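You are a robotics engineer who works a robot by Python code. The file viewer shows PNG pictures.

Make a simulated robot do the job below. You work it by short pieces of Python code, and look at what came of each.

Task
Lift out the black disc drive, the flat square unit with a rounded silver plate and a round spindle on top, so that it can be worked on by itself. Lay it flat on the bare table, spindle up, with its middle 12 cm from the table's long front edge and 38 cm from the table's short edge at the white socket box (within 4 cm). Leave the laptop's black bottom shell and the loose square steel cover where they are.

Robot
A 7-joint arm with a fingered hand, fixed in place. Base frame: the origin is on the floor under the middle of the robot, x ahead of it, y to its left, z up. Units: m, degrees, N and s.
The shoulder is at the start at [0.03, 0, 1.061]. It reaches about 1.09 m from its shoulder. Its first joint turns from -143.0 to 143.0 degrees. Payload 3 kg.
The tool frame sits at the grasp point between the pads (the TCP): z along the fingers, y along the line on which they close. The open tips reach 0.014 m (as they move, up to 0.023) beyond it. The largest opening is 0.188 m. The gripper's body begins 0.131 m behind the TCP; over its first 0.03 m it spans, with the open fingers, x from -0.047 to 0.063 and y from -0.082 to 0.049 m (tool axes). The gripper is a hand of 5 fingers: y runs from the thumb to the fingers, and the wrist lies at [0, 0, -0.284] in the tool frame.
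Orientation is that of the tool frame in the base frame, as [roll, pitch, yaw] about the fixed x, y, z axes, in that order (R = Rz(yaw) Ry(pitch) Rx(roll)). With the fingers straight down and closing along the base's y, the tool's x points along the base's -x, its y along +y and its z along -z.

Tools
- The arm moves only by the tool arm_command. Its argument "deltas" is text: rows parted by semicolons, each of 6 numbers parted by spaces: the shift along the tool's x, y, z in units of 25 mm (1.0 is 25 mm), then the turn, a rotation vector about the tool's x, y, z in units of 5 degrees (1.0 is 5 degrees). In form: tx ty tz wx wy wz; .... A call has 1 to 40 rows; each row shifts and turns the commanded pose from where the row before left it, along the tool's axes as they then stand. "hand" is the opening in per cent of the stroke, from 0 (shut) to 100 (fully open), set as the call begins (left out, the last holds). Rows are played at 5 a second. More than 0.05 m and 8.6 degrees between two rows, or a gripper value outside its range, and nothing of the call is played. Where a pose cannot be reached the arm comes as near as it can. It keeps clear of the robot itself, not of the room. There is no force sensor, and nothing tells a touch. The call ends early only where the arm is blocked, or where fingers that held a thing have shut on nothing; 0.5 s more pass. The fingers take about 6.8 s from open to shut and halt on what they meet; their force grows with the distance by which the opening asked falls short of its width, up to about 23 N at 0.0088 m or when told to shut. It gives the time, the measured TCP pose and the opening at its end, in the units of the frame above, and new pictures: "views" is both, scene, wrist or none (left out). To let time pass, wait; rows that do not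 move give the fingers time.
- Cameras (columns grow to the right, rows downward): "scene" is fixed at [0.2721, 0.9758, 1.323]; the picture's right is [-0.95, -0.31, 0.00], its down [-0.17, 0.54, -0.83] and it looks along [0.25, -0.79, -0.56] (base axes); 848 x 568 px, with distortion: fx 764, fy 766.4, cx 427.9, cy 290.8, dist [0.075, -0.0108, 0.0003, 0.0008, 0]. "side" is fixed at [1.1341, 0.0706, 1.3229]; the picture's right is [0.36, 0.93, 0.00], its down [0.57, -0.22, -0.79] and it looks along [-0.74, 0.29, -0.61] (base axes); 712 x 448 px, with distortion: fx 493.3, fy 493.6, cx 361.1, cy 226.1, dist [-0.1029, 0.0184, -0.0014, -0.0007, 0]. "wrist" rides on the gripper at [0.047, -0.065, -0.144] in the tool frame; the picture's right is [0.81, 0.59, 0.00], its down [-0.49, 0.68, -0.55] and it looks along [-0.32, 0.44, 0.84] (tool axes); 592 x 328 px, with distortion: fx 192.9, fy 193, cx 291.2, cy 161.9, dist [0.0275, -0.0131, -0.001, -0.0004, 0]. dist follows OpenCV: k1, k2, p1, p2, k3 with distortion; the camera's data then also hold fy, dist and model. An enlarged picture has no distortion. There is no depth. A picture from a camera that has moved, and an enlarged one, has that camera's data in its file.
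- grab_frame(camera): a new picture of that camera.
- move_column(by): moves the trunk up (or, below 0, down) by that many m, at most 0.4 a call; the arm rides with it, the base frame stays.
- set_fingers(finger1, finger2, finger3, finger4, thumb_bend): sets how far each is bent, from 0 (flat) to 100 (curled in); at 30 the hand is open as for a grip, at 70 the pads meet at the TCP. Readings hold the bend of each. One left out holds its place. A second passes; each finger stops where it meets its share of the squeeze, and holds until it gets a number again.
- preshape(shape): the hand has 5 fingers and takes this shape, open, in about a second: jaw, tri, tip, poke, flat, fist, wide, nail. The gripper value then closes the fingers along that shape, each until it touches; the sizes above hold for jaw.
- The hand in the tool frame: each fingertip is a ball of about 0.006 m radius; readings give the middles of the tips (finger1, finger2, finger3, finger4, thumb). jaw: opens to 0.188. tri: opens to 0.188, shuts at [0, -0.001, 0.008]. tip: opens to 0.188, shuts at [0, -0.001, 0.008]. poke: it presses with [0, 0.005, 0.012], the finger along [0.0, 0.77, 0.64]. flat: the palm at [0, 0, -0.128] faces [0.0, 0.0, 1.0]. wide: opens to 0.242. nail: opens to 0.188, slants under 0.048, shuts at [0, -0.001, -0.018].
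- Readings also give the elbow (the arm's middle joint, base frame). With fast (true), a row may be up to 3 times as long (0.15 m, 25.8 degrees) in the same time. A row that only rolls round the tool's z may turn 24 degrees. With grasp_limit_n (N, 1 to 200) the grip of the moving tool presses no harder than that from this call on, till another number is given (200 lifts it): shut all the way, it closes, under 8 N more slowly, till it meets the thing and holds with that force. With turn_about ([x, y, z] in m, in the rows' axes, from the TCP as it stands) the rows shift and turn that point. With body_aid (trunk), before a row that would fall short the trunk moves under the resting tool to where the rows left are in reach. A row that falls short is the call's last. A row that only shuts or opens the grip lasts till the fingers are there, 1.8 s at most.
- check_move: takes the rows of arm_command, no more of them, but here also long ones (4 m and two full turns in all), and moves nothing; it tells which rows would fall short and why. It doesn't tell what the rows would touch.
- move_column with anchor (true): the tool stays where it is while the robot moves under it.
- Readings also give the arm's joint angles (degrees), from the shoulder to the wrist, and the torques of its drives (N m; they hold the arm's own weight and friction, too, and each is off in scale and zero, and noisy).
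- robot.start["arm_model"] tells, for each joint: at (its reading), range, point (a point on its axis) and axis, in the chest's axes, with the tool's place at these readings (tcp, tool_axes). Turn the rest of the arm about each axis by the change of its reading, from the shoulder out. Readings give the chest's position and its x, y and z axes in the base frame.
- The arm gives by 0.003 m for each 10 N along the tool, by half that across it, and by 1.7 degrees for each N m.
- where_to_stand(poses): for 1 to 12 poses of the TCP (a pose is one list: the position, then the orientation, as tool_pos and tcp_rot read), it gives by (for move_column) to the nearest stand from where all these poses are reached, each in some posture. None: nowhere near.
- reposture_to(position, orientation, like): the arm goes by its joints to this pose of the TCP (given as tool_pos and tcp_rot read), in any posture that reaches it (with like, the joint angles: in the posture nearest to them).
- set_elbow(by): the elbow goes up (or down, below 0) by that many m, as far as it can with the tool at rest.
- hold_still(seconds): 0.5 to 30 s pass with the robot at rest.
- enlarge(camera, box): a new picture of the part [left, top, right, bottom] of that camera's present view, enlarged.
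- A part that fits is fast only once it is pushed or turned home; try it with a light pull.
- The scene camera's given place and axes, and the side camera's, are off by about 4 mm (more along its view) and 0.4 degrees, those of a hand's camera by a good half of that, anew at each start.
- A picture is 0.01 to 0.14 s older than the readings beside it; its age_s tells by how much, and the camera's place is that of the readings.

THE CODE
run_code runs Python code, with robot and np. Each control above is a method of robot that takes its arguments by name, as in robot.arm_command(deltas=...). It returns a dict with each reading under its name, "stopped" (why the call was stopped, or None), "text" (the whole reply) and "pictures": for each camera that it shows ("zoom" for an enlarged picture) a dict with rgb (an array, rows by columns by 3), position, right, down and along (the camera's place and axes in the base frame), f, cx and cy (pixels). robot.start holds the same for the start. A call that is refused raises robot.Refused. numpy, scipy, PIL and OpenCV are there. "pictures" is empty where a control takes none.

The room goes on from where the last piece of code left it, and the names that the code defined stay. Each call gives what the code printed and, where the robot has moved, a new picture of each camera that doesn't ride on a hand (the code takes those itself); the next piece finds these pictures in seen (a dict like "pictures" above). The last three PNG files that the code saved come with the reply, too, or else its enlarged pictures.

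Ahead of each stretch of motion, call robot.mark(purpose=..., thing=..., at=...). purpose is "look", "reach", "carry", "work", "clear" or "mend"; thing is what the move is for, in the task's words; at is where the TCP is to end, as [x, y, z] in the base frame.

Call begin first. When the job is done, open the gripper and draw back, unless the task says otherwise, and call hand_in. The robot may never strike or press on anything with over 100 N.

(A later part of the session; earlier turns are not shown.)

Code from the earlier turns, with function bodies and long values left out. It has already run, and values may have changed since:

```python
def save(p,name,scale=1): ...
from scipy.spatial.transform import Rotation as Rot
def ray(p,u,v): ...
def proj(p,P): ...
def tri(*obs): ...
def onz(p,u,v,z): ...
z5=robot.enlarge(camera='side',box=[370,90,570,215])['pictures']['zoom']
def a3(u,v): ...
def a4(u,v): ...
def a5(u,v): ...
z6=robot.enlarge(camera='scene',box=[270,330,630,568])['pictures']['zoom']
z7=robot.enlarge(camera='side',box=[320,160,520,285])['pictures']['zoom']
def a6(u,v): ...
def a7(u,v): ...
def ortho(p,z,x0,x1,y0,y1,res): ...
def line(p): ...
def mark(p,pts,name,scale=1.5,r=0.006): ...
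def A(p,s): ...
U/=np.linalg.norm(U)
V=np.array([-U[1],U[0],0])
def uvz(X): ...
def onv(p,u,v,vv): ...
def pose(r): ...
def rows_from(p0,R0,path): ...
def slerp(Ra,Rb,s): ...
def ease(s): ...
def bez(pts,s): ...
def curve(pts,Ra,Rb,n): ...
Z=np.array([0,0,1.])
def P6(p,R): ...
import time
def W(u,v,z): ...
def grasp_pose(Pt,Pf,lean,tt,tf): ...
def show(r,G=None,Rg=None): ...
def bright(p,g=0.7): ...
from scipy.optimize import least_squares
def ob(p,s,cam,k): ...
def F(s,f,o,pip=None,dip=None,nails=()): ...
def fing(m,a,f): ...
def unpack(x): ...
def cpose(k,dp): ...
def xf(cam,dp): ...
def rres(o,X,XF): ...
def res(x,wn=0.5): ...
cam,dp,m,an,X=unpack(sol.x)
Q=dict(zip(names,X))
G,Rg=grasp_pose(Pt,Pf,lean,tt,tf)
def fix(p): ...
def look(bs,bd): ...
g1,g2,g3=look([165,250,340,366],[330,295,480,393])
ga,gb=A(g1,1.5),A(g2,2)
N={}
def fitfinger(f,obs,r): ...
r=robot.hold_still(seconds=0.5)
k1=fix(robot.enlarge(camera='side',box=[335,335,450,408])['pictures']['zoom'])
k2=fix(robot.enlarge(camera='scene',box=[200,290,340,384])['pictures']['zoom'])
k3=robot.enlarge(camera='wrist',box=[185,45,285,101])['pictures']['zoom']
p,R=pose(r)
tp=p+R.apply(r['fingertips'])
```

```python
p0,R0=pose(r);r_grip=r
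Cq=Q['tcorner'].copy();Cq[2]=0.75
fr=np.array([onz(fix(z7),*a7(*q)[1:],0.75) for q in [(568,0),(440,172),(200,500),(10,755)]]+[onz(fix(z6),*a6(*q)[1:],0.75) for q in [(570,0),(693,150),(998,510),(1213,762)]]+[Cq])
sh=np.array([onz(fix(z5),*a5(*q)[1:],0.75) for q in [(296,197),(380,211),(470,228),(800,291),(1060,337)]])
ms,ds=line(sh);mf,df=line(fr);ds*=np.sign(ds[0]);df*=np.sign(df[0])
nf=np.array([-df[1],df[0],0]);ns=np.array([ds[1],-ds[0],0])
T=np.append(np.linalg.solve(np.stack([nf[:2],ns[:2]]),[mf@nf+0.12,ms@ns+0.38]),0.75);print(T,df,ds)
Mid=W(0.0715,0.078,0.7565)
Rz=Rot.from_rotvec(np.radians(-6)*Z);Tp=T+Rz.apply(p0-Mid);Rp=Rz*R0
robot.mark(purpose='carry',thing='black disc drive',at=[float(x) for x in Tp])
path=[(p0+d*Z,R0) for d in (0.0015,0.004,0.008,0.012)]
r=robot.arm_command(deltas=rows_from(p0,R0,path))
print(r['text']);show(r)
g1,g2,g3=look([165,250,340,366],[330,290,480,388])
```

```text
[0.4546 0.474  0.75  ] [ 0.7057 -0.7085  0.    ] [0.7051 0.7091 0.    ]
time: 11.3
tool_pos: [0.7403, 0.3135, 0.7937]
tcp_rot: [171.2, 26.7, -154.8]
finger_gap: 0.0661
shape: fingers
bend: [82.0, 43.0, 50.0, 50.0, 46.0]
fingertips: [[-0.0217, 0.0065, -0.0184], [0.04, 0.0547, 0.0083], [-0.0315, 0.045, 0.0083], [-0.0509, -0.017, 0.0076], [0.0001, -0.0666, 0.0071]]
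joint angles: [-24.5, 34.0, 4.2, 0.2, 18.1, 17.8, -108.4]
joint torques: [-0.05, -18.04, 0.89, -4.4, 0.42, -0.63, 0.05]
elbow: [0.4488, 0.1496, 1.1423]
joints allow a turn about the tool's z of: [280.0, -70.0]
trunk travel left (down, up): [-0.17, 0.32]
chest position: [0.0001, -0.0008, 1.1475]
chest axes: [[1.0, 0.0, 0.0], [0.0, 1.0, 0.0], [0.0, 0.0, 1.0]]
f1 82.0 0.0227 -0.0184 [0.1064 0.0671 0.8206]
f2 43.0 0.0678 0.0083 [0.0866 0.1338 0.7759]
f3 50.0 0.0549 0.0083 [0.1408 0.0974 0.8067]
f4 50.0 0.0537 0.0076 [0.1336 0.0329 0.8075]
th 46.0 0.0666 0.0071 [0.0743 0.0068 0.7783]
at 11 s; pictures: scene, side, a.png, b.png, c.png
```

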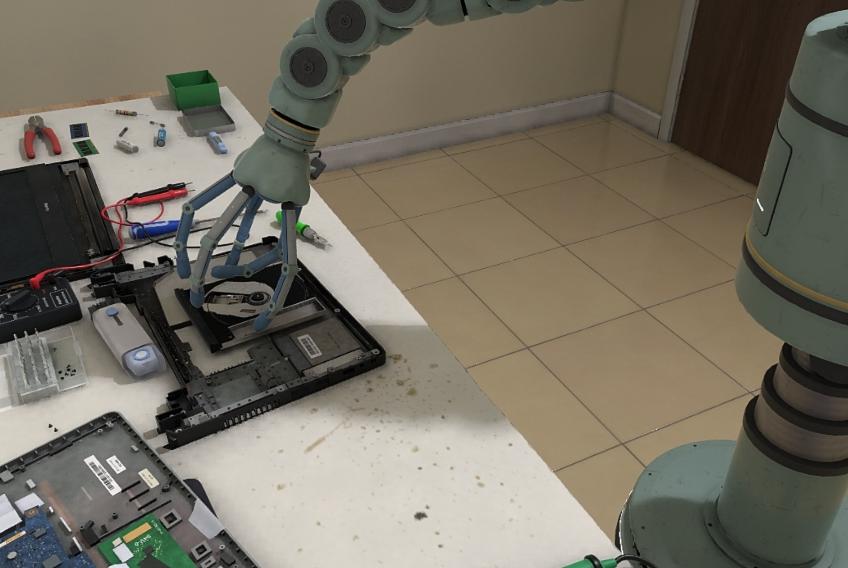

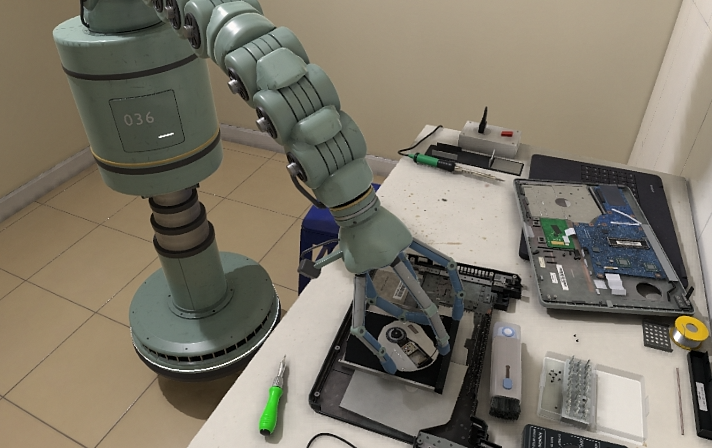

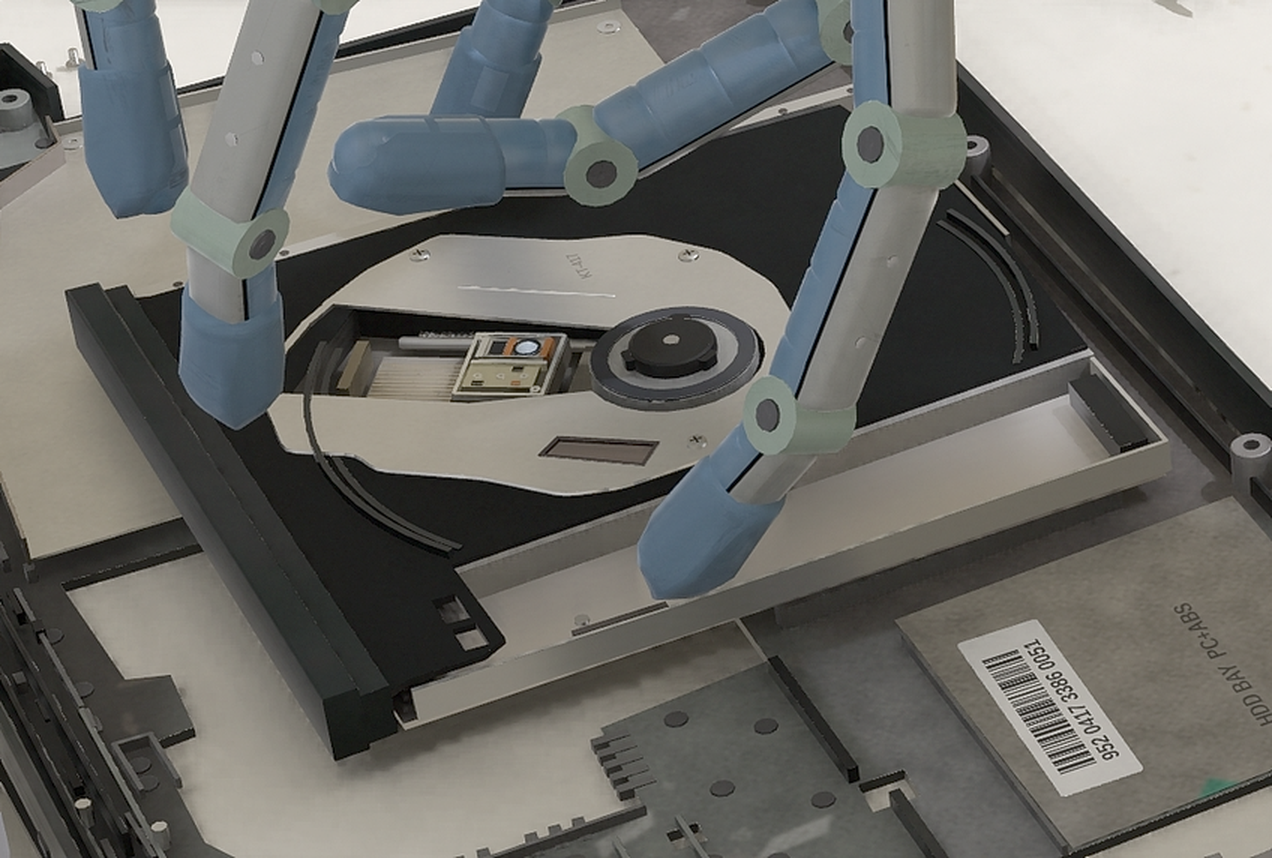

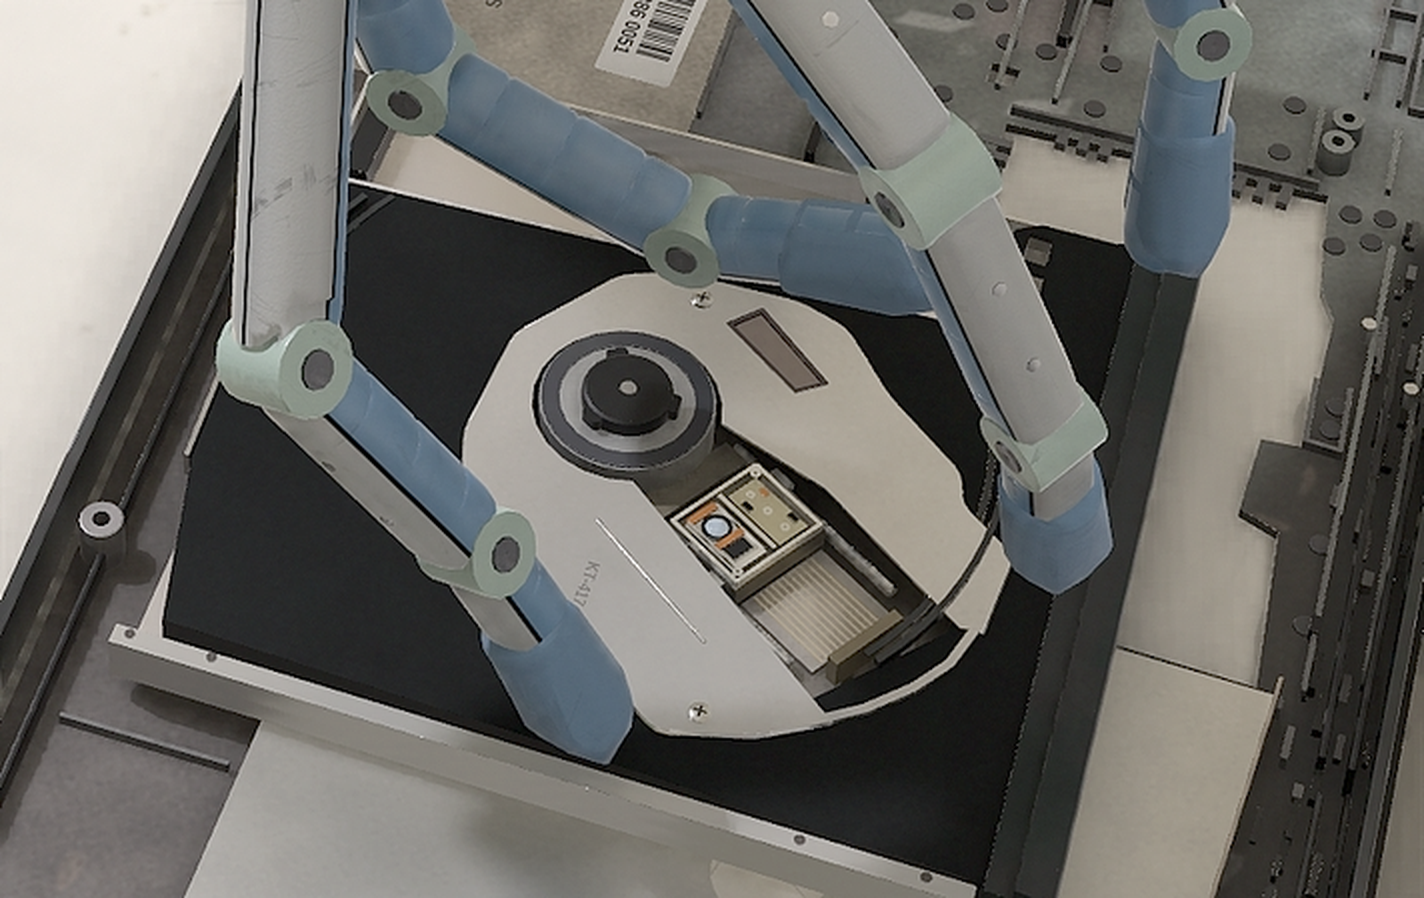

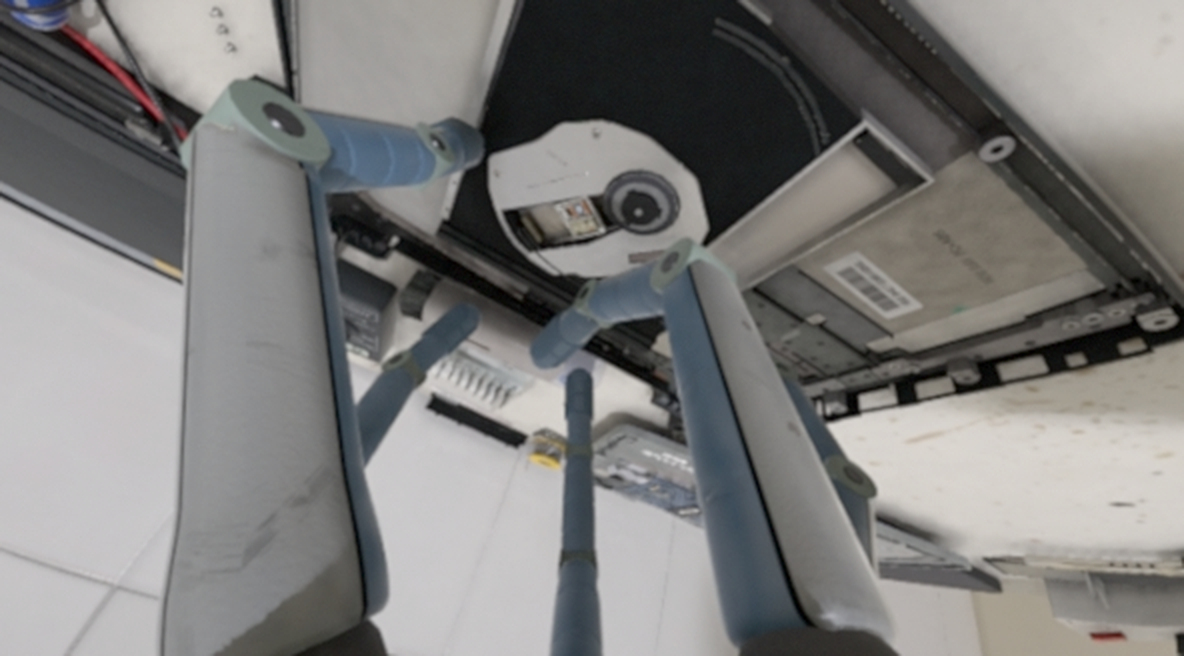

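```python
ga,gb=A(g1,1.5),A(g2,2)
N={}
for k,(a,b) in {'spindle':((671,339),(628,387)),'screw1':((698,441),(701,299)),'screw2':((688,254),None),'screw3':((420,254),(699,711)),'rh1':((850,91),(129,633)),'rh2':((782,111),(211,657)),'rh3':((284,253),(799,840)),'rh4':((178,284),(926,877)),'bez_top_a':((65,291),None)}.items():
    if b: N[k],e=tri(ga(*a),gb(*b))
    else: N[k],e=onz(*ga(*a),Q[k][2]),[0]
    print(k,uvz(N[k]),uvz(N[k])-uvz(Q[k]),round(e[0],4))
def rigid(N):
    a=np.array([Q[k] for k in N]);b=np.array([N[k] for k in N])
    R=Rot.align_vectors(b-b.mean(0),a-a.mean(0))[0]
    return (lambda X:R.apply(X-a.mean(0))+b.mean(0)),R
M,Rd=rigid(N);print(np.degrees(Rd.as_rotvec()))
print(uvz(M(W(0.07,0.0053,0.764))),uvz(M(W(0.084,0.1368,0.763))),uvz(onz(*ga(666,604),0.7633)))
print('cover',uvz(onz(*ga(609,27),Q['cover_hole'][2]))-uvz(Q['cover_hole']))
robot.mark(purpose='mend',thing='black disc drive',at=[float(x) for x in G-0.003*V])
r=robot.set_fingers(finger2=38.7,thumb_bend=39.5)
print(r['text']);show(r)
time.sleep(0.5)
g1,g2,g3=look([165,250,340,366],[330,290,480,388])
```

```text
spindle [0.0616 0.0697 0.7696] [ 0.0002 -0.0054  0.    ] 0.0
screw1 [0.0676 0.0947 0.7656] [ 0.0011 -0.0058 -0.0003] 0.0001
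screw2 [0.0472 0.0415 0.7659] [-0.0007 -0.0048  0.    ] 0
screw3 [0.0869 0.0159 0.7658] [-0.002  -0.0064 -0.0003] 0.0001
rh1 [0.     0.0041 0.7639] [-0.0023 -0.003  -0.0001] 0.0001
rh2 [0.0134 0.0038 0.7639] [-0.0024 -0.0035 -0.    ] 0.0001
rh3 [ 0.1062 -0.0001  0.7639] [-0.0025 -0.0073 -0.0002] 0.0
rh4 [ 0.1252 -0.0005  0.764 ] [-0.0026 -0.008  -0.0001] 0.0001
bez_top_a [ 0.1438 -0.0018  0.7687] [-0.0023 -0.0085  0.    ] 0
[-0.0585 -0.0317 -2.2218]
[ 0.0675 -0.0004  0.7639] [0.0866 0.1305 0.7628] [0.0884 0.1309 0.7633]
cover [0.0001 0.0003 0.    ]
time: 12.3
tool_pos: [0.7402, 0.3135, 0.7937]
tcp_rot: [171.1, 26.7, -154.8]
finger_gap: 0.0807
shape: fingers
bend: [82.0, 38.0, 50.0, 50.0, 41.0]
fingertips: [[-0.0217, 0.0065, -0.0184], [0.0473, 0.0649, 0.0077], [-0.0315, 0.045, 0.0083], [-0.0509, -0.017, 0.0076], [0.0003, -0.0825, 0.0084]]
joint angles: [-24.5, 34.0, 4.2, 0.2, 18.1, 17.8, -108.4]
joint torques: [0.08, -17.94, 0.75, -4.68, 0.47, -0.47, 0.01]
elbow: [0.4497, 0.1489, 1.1415]
trunk travel left (down, up): [-0.17, 0.32]
chest position: [0.0001, -0.0008, 1.1475]
chest axes: [[1.0, 0.0, 0.0], [0.0, 1.0, 0.0], [0.0, 0.0, 1.0]]
f1 82.0 0.0227 -0.0184 [0.1064 0.0672 0.8206]
f2 38.0 0.0803 0.0077 [0.084  0.1462 0.7746]
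f3 50.0 0.0549 0.0083 [0.1407 0.0975 0.8067]
f4 50.0 0.0537 0.0076 [0.1336 0.033  0.8075]
th 41.0 0.0825 0.0084 [ 0.0689 -0.0078  0.7747]
at 12 s; pictures: scene, side, a.png, b.png, c.png
```

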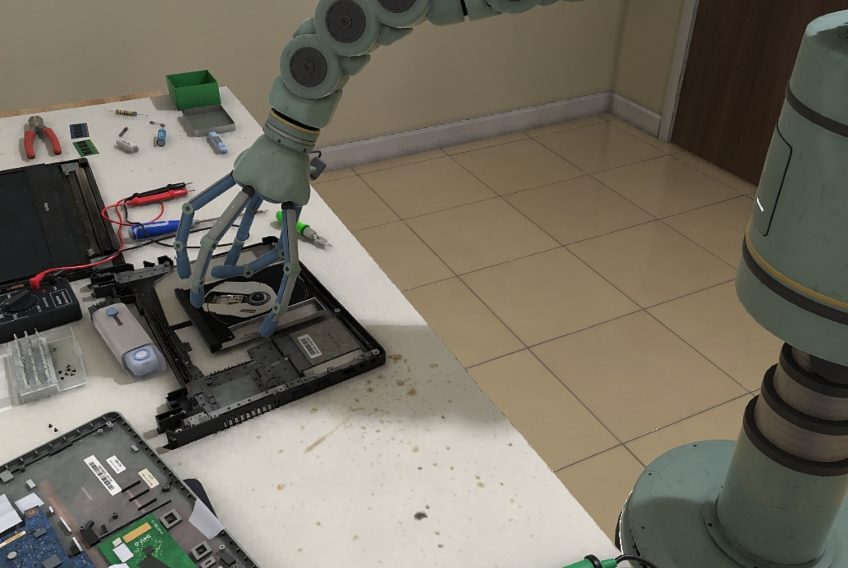

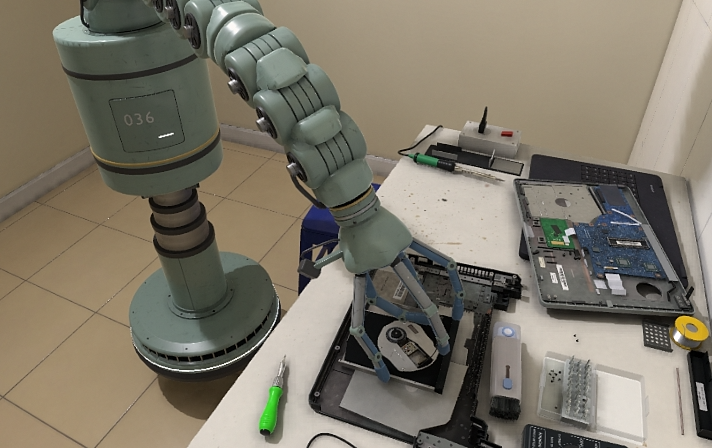

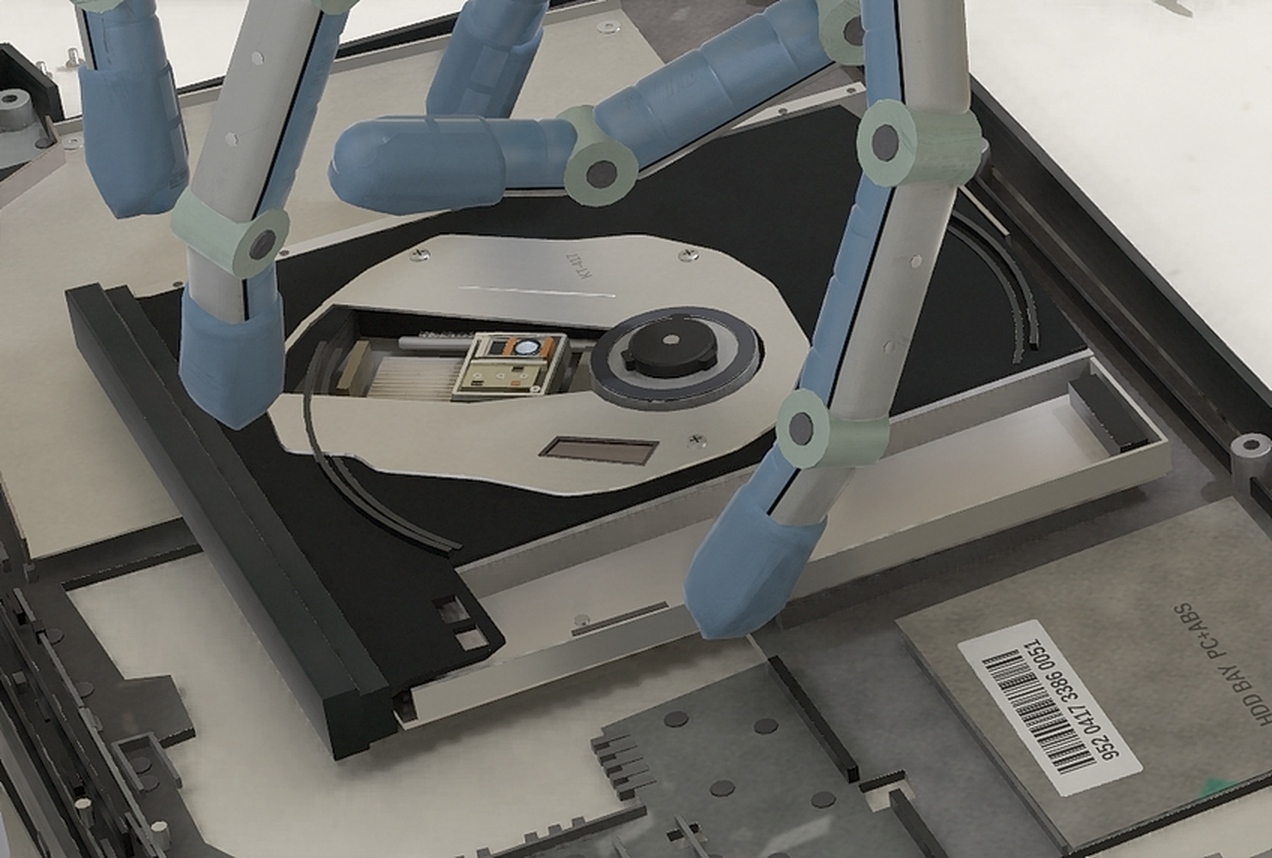

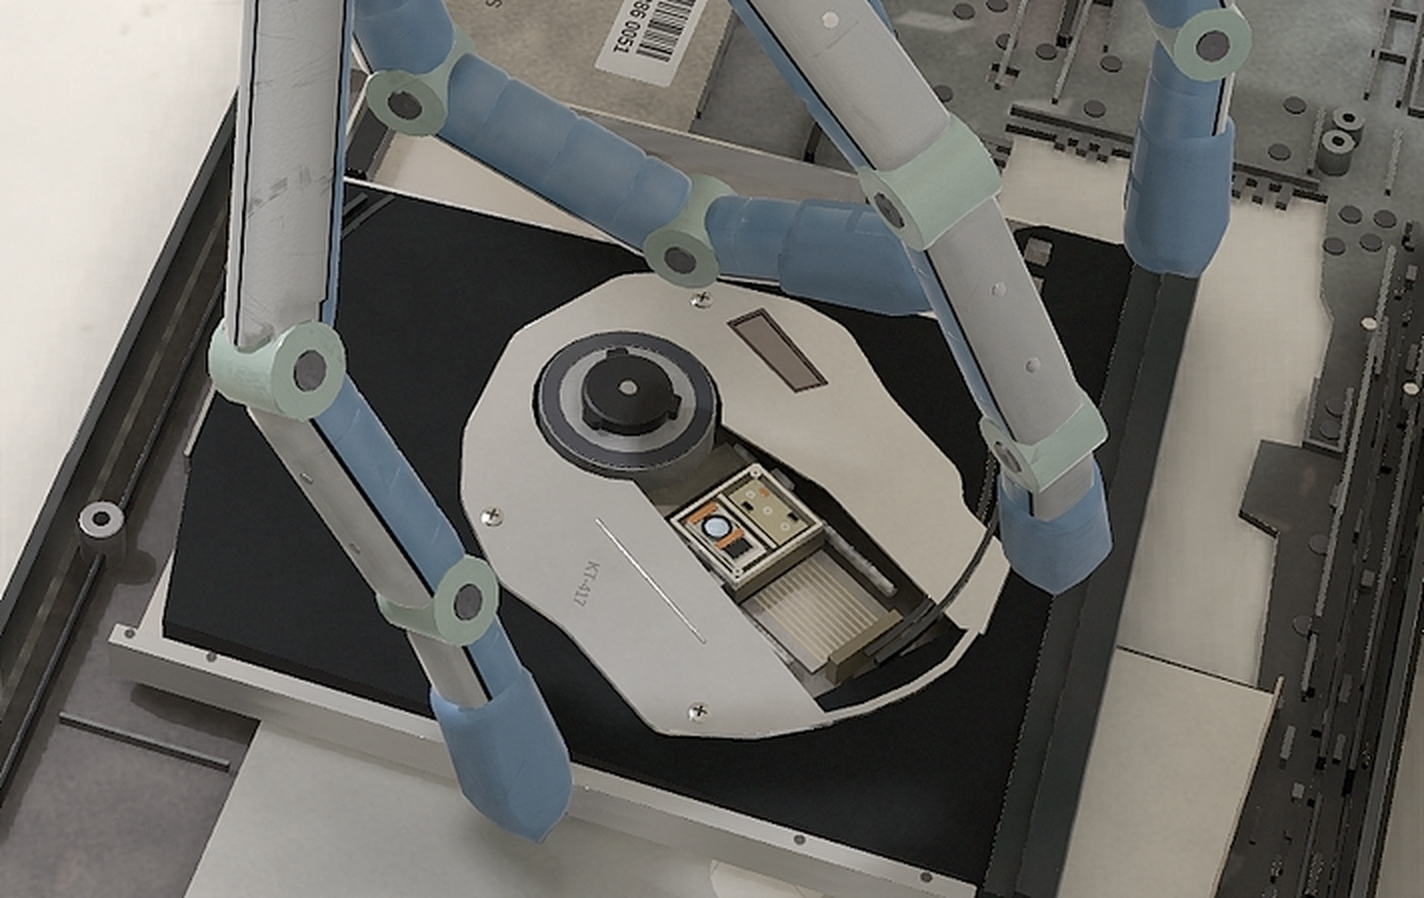

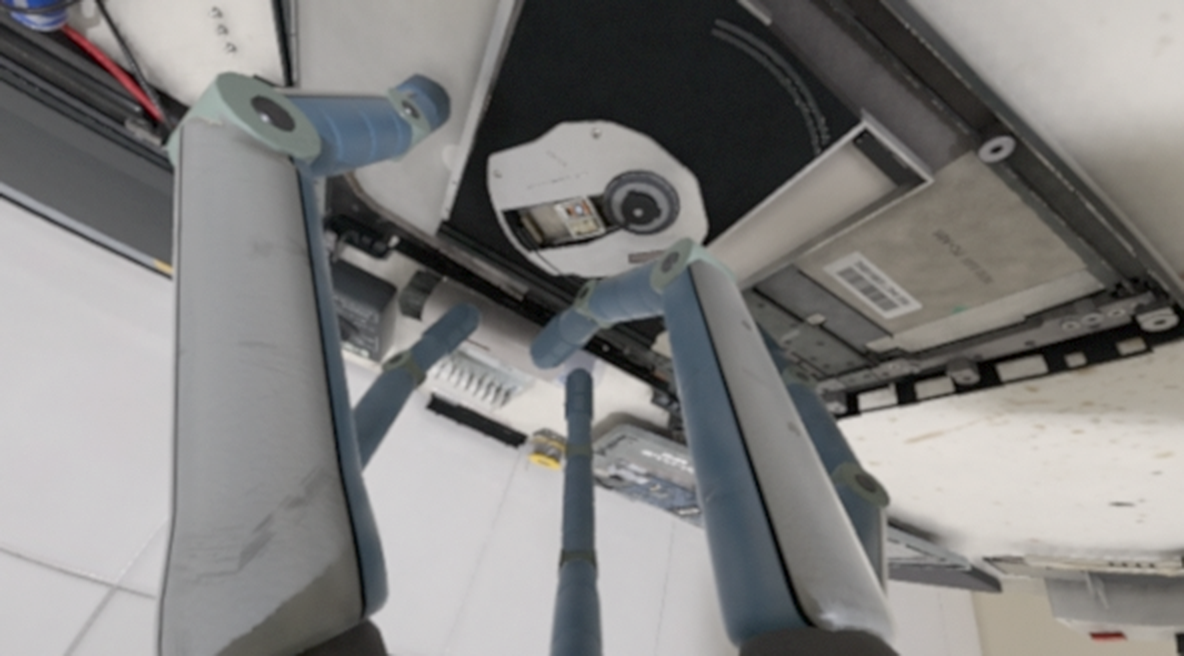

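```python
p0,R0=pose(r)
tth,tf2=np.array(r['fingertips'][4]),np.array(r['fingertips'][1])
Pt,Pf=W(0.068,-0.0105,0.7628),W(0.083,0.1435,0.760)
Ra=Rot.align_vectors([Pf-Pt],[R0.apply(tf2-tth)])[0];print(np.degrees(Ra.as_rotvec()))
Rg=Ra*R0;G=Pt-Rg.apply(tth)
path=curve([p0,G+0.008*Z,G],R0,Rg,5)
chk=robot.check_move(deltas=rows_from(p0,R0,path))['text'];print(G,chk)
if chk.startswith('every row'):
    robot.mark(purpose='mend',thing='black disc drive',at=[float(x) for x in G])
    r=robot.arm_command(deltas=rows_from(p0,R0,path))
    print(r['text']);show(r);print(G,Rg.as_euler('xyz',degrees=True))
def close_look():
    k1=fix(robot.enlarge(camera='side',box=[335,335,450,408])['pictures']['zoom'])
    k2=fix(robot.enlarge(camera='scene',box=[200,275,340,369])['pictures']['zoom'])
    k3=robot.enlarge(camera='wrist',box=[175,30,275,86])['pictures']['zoom']
    p,R=pose(r);tp=p+R.apply(r['fingertips'])
    mark(bright(k1),tp,'a.png',2);mark(bright(k2),tp,'b.png',1.5);save(bright(k3),'c.png',2)
    return k1,k2,k3
k1,k2,k3=close_look()
```

```text
[-0.6991 -0.7003  0.0336]
[0.7414 0.3113 0.7804] every row is in reach
fingertips at the last pose, as now bent (base frame): [[0.748, 0.318, 0.806], [0.674, 0.35, 0.759], [0.748, 0.363, 0.793], [0.793, 0.317, 0.794], [0.784, 0.24, 0.763]]
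time: 13.6
tool_pos: [0.7406, 0.3108, 0.7802]
tcp_rot: [171.9, 27.0, -154.5]
finger_gap: 0.0808
shape: fingers
bend: [82.0, 38.0, 50.0, 50.0, 41.0]
fingertips: [[-0.0217, 0.0065, -0.0184], [0.0473, 0.0649, 0.0077], [-0.0315, 0.045, 0.0083], [-0.0509, -0.017, 0.0076], [0.0003, -0.0825, 0.0084]]
joint angles: [-24.6, 34.5, 4.1, 0.1, 17.6, 17.2, -108.4]
joint torques: [0.32, -17.77, 0.72, -5.46, 0.5, -0.25, -0.01]
elbow: [0.4466, 0.1452, 1.1357]
joints allow a turn about the tool's z of: [280.0, -70.0]
trunk travel left (down, up): [-0.17, 0.32]
chest position: [0.0001, -0.0008, 1.1475]
chest axes: [[1.0, 0.0, 0.0], [0.0, 1.0, 0.0], [0.0, 0.0, 1.0]]
f1 82.0 0.0227 -0.0184 [0.1045 0.0655 0.8071]
f2 38.0 0.0803 0.0077 [0.0823 0.1439 0.7601]
f3 50.0 0.0549 0.0083 [0.1389 0.0956 0.7928]
f4 50.0 0.0537 0.0076 [0.1317 0.0311 0.7945]
th 41.0 0.0825 0.0084 [ 0.067  -0.01    0.7623]
[0.7414 0.3113 0.7804] [ 172.145    27.0319 -154.2942]
at 14 s; pictures: scene, side, a.png, b.png, c.png
```

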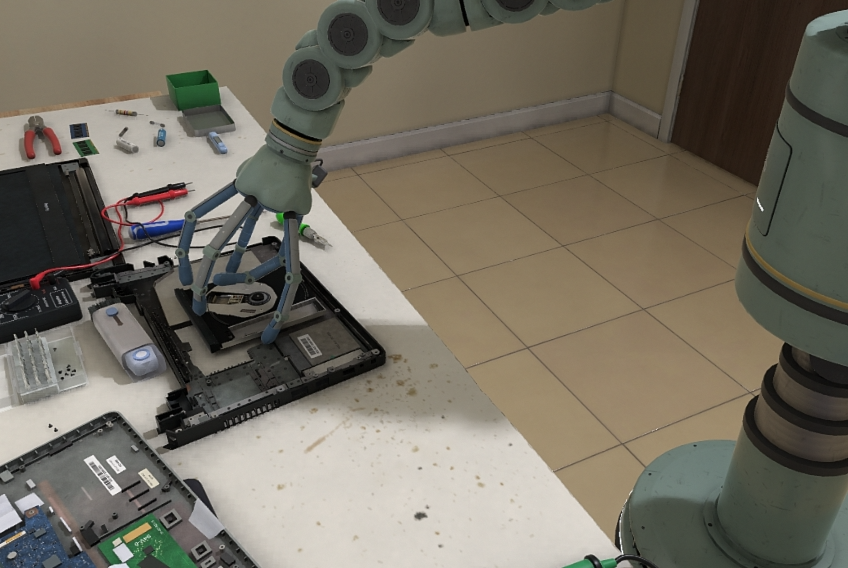

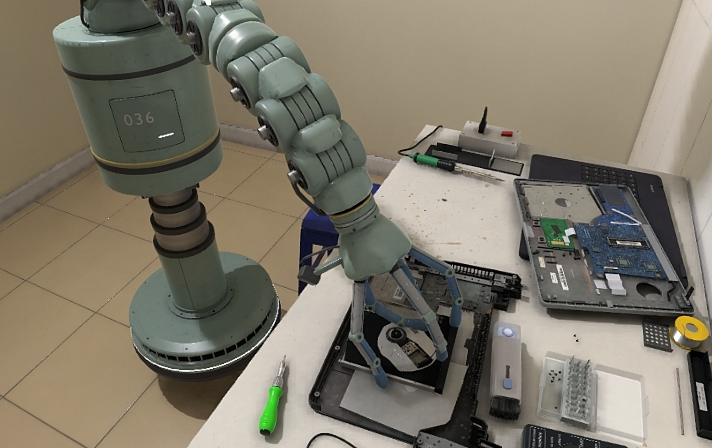

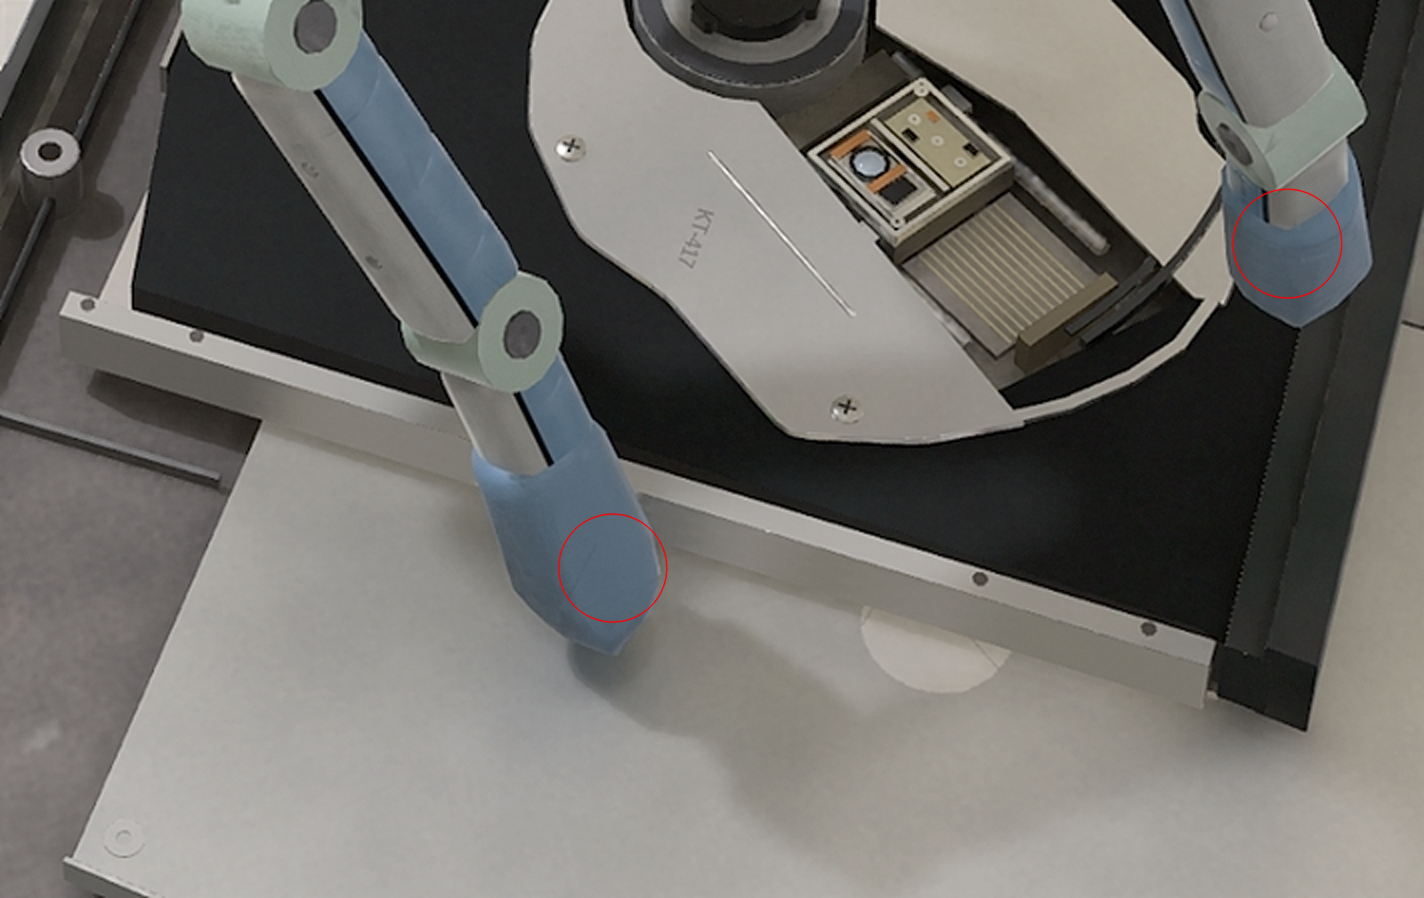

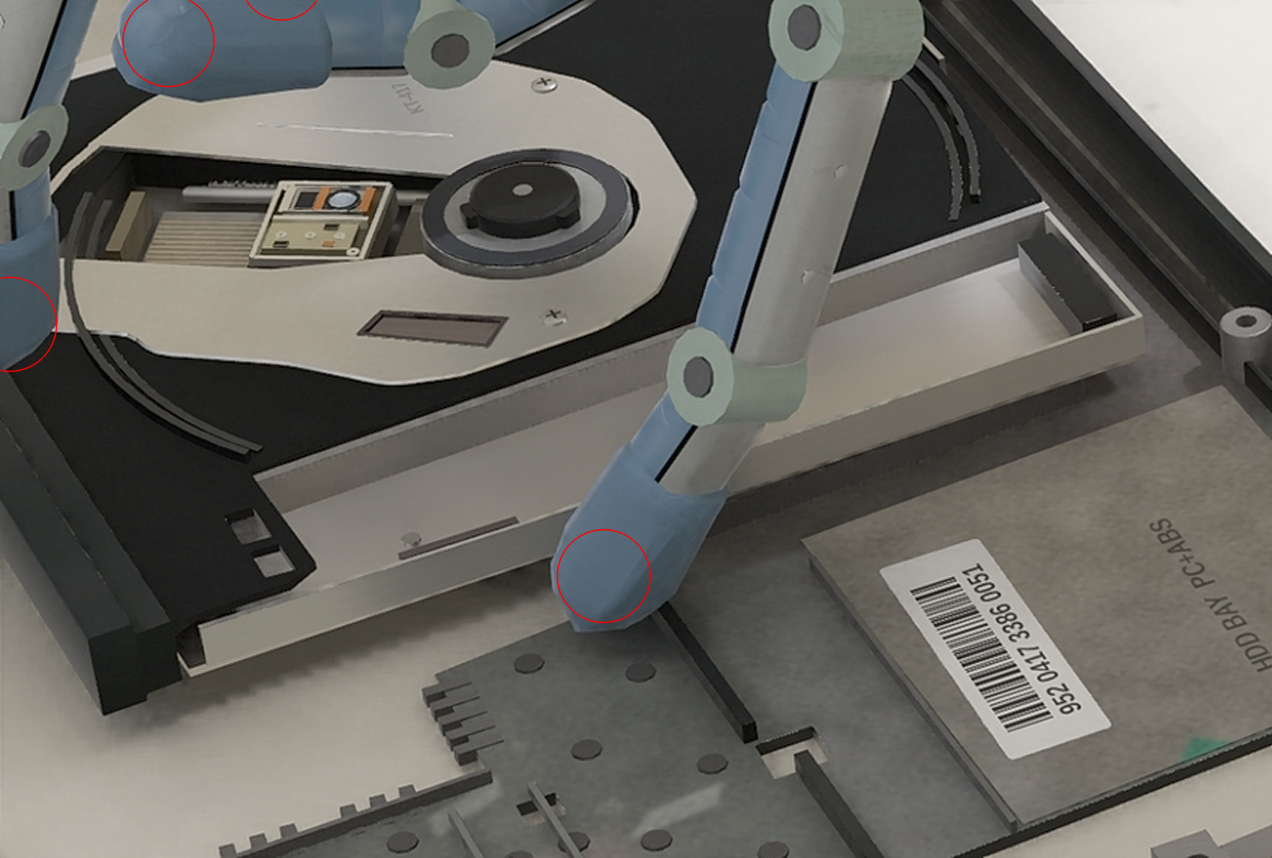

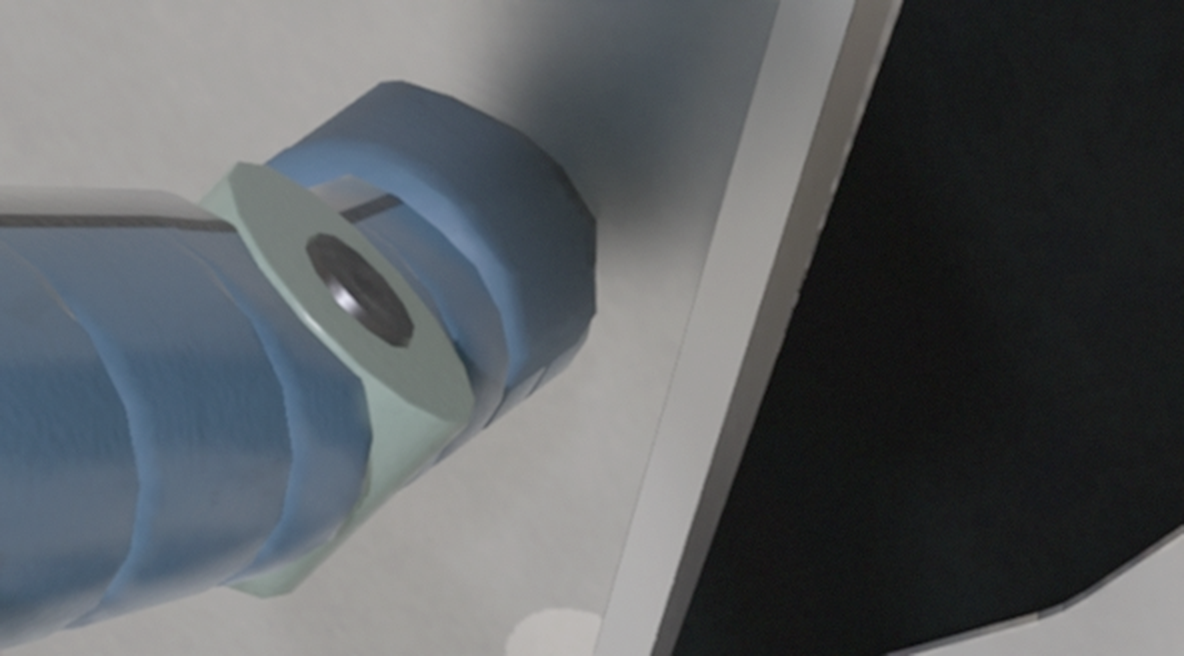

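```python
r=robot.set_fingers(finger2=50)
print(r['text']);show(r)
time.sleep(0.5)
k1,k2,k3=close_look()
```

```text
time: 14.9
tool_pos: [0.7407, 0.3103, 0.7799]
tcp_rot: [172.2, 27.0, -154.3]
finger_gap: 0.0859
shape: fingers
bend: [82.0, 47.0, 50.0, 50.0, 39.0]
fingertips: [[-0.0217, 0.0065, -0.0184], [0.0346, 0.0485, 0.0091], [-0.0315, 0.045, 0.0083], [-0.0509, -0.017, 0.0076], [0.0001, -0.0873, 0.0075]]
joint angles: [-24.7, 34.4, 4.1, 0.3, 17.4, 17.1, -108.5]
joint torques: [-0.98, -17.19, 0.25, -4.12, 0.45, -0.19, 0.1]
elbow: [0.4478, 0.1477, 1.1343]
trunk travel left (down, up): [-0.17, 0.32]
chest position: [0.0001, -0.0009, 1.1475]
chest axes: [[1.0, 0.0, 0.0], [0.0, 1.0, 0.0001], [0.0, -0.0001, 1.0]]
f1 82.0 0.0227 -0.0184 [0.1043 0.0652 0.8068]
f2 47.0 0.0596 0.0091 [0.0868 0.1234 0.762 ]
f3 50.0 0.0549 0.0083 [0.1386 0.0954 0.7923]
f4 50.0 0.0537 0.0076 [0.1314 0.0308 0.7942]
th 39.0 0.0873 0.0075 [ 0.0647 -0.015   0.7627]
at 15 s; pictures: scene, side, a.png, b.png, c.png
```

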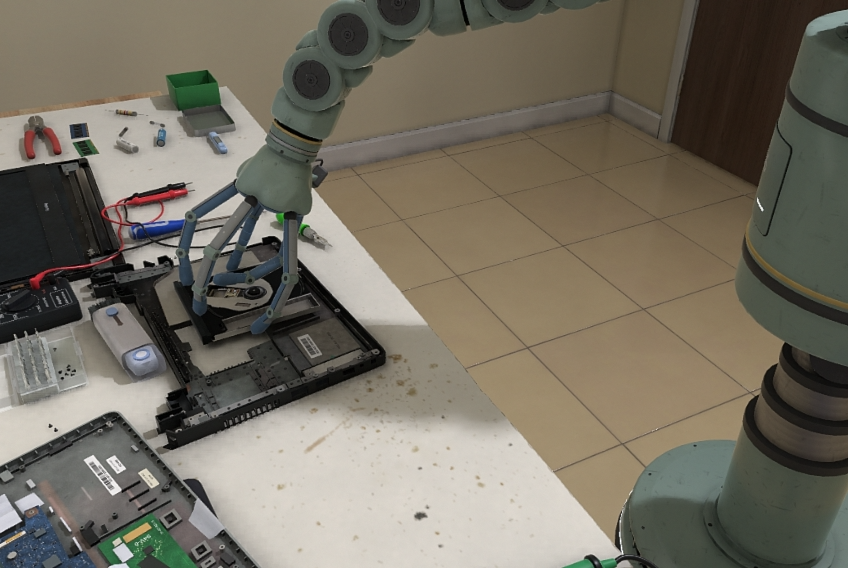

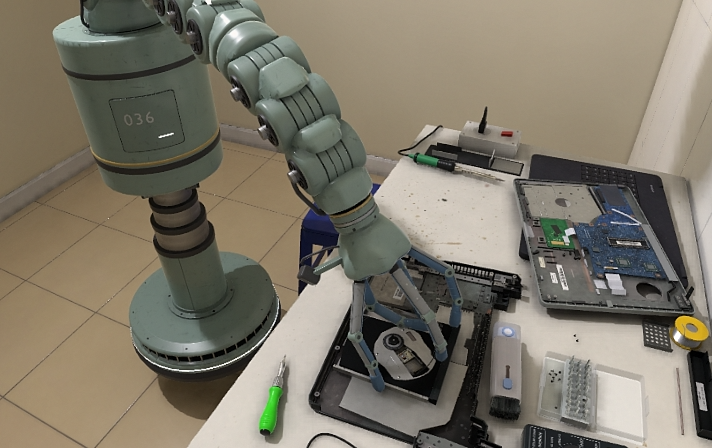

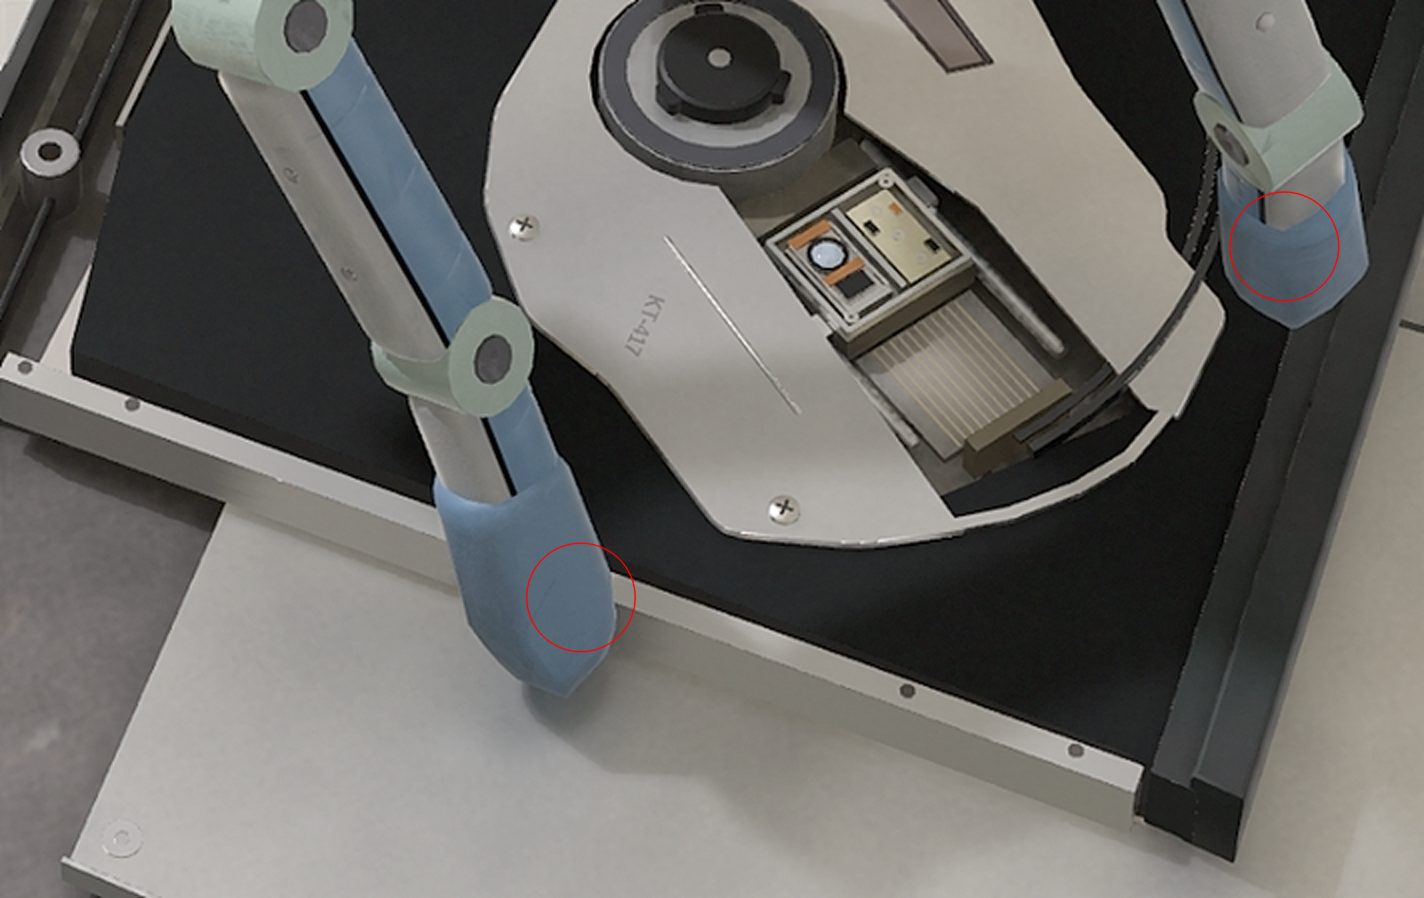

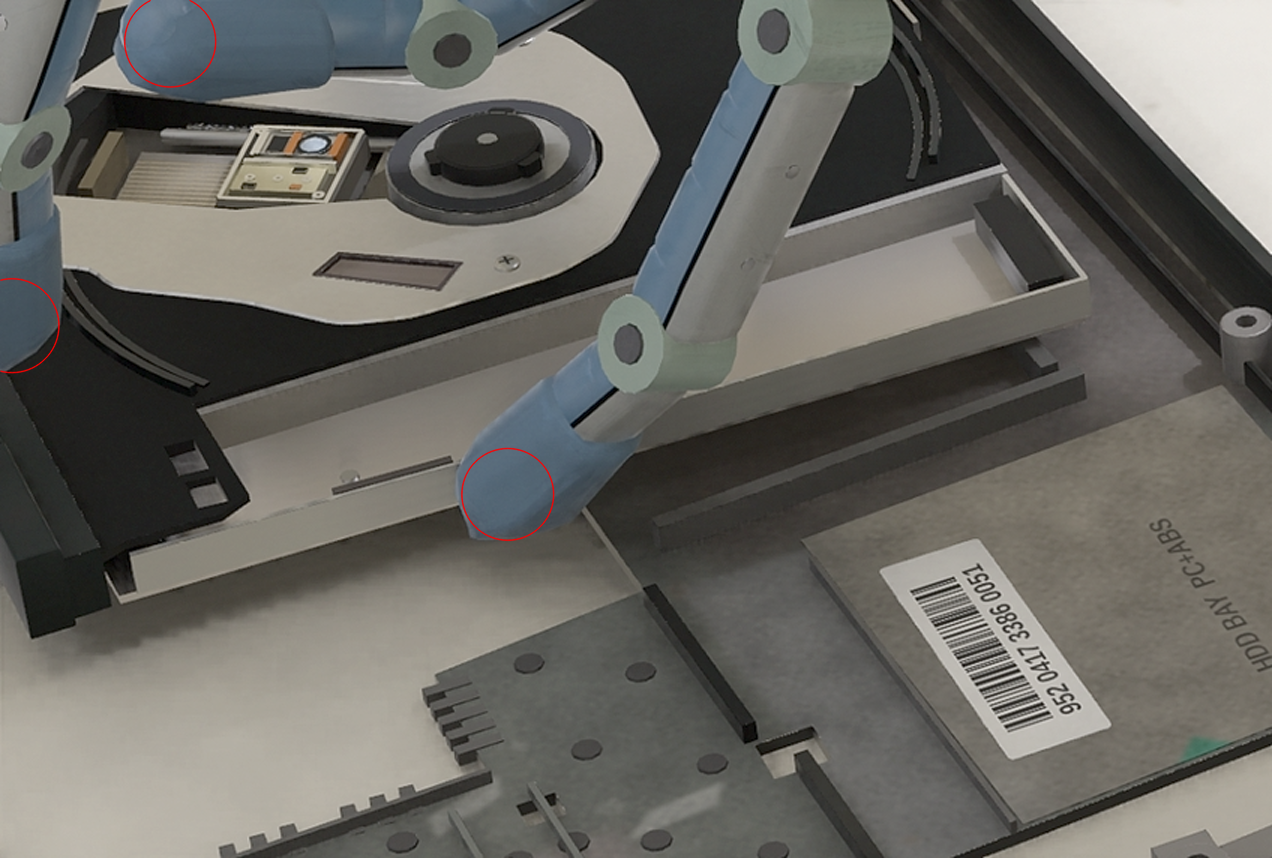

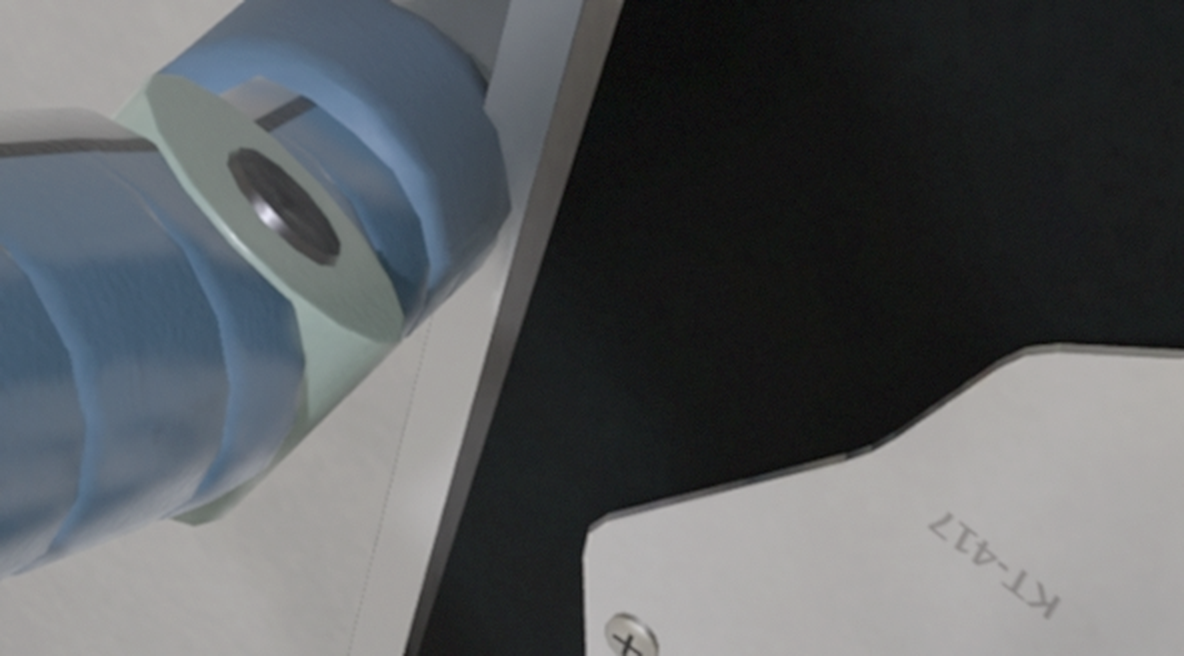

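```python
def fitfinger(f,obs,r,a0=(37,0,0)):
    p,R=pose(r)
    def rr(a):
        v=fing(m,a,f);out=[(v['tip']-np.array(r['fingertips'][f]))/0.003]
        for ft,(pic,u,vv) in obs:
            cs=[p+R.apply(x) for x in v[ft]]
            c=max(cs,key=lambda c:c@U)
            out.append(proj(pic,c)[0]-[u,vv])
        return np.concatenate(out)
    s=least_squares(rr,np.radians(a0));v=fing(m,s.x,f)
    axis=R.apply(v['tip']-np.mean(v['dip'],0));axis/=np.linalg.norm(axis)
    print(f,np.degrees(s.x),s.fun.round(1),'tip',uvz(p+R.apply(v['tip'])),'nail',[uvz(p+R.apply(n)) for n in v['nail']],'axis',axis@U,axis@V,axis[2])
ka,kb=A(k1,2),A(k2,1.5)
fitfinger(4,[('pip',ka(305,25)),('dip',ka(493,358)),('nail',ka(568,697))],r)
fitfinger(1,[('pip',kb(772,31)),('dip',kb(629,344)),('nail',kb(471,538))],r)
N={'spindle':tri(ka(719,57),kb(486,139))[0],'screw2':tri(ka(523,226),kb(527,37))[0]}
print(uvz(N['spindle']),uvz(N['screw2']),uvz(tri(ka(827,253),kb(314,144))[0]))
for k,q in {'rh1':(24,367),'rh2':(132,404),'rh3':(907,690),'rh4':(1076,750),'screw3':(784,508)}.items(): N[k]=onz(*ka(*q),Q[k][2]);print(k,uvz(N[k]))
M,Rd=rigid(N);print(np.degrees(Rd.as_rotvec()))
print('cover',uvz(onz(*ka(121,838),Q['cover_hole'][2]))-uvz(Q['cover_hole']))
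g1,g2,g3=look([165,240,340,356],[325,300,475,400])
```

```text
4 [39.3185  0.3922  8.656 ] [-0.  -1.2 -0.2  0.8 -0.7 -0.4 -0.1 -0.6 -0.9] tip [ 0.0632 -0.0184  0.7629] nail [array([ 0.06  , -0.0226,  0.7564]), array([ 0.0663, -0.0256,  0.76  ])] axis 0.4052698869048169 -0.2050387721996463 -0.8909070774570254
1 [ 31.8349  -3.896  -26.4614] [-0.3 -0.7 -0.   3.   6.9 -1.9  2.3 -1.6  0.9] tip [0.0867 0.1212 0.7623] nail [array([0.0929, 0.1238, 0.7574]), array([0.0862, 0.1219, 0.7539])] axis 0.4973974158221767 -0.4913452991678653 -0.7149654591090828
[0.0612 0.0562 0.7701] [0.0448 0.0289 0.7657] [0.0796 0.0367 0.7647]
rh1 [-0.0039 -0.0064  0.764 ]
rh2 [ 0.0095 -0.0073  0.764 ]
rh3 [ 0.1019 -0.0162  0.764 ]
rh4 [ 0.121  -0.0177  0.764 ]
screw3 [0.0837 0.0007 0.7661]
[ 0.2054  0.198  -5.4053]
cover [-0.0001  0.0001  0.    ]
at 15 s; pictures: a.png, b.png, c.png
```

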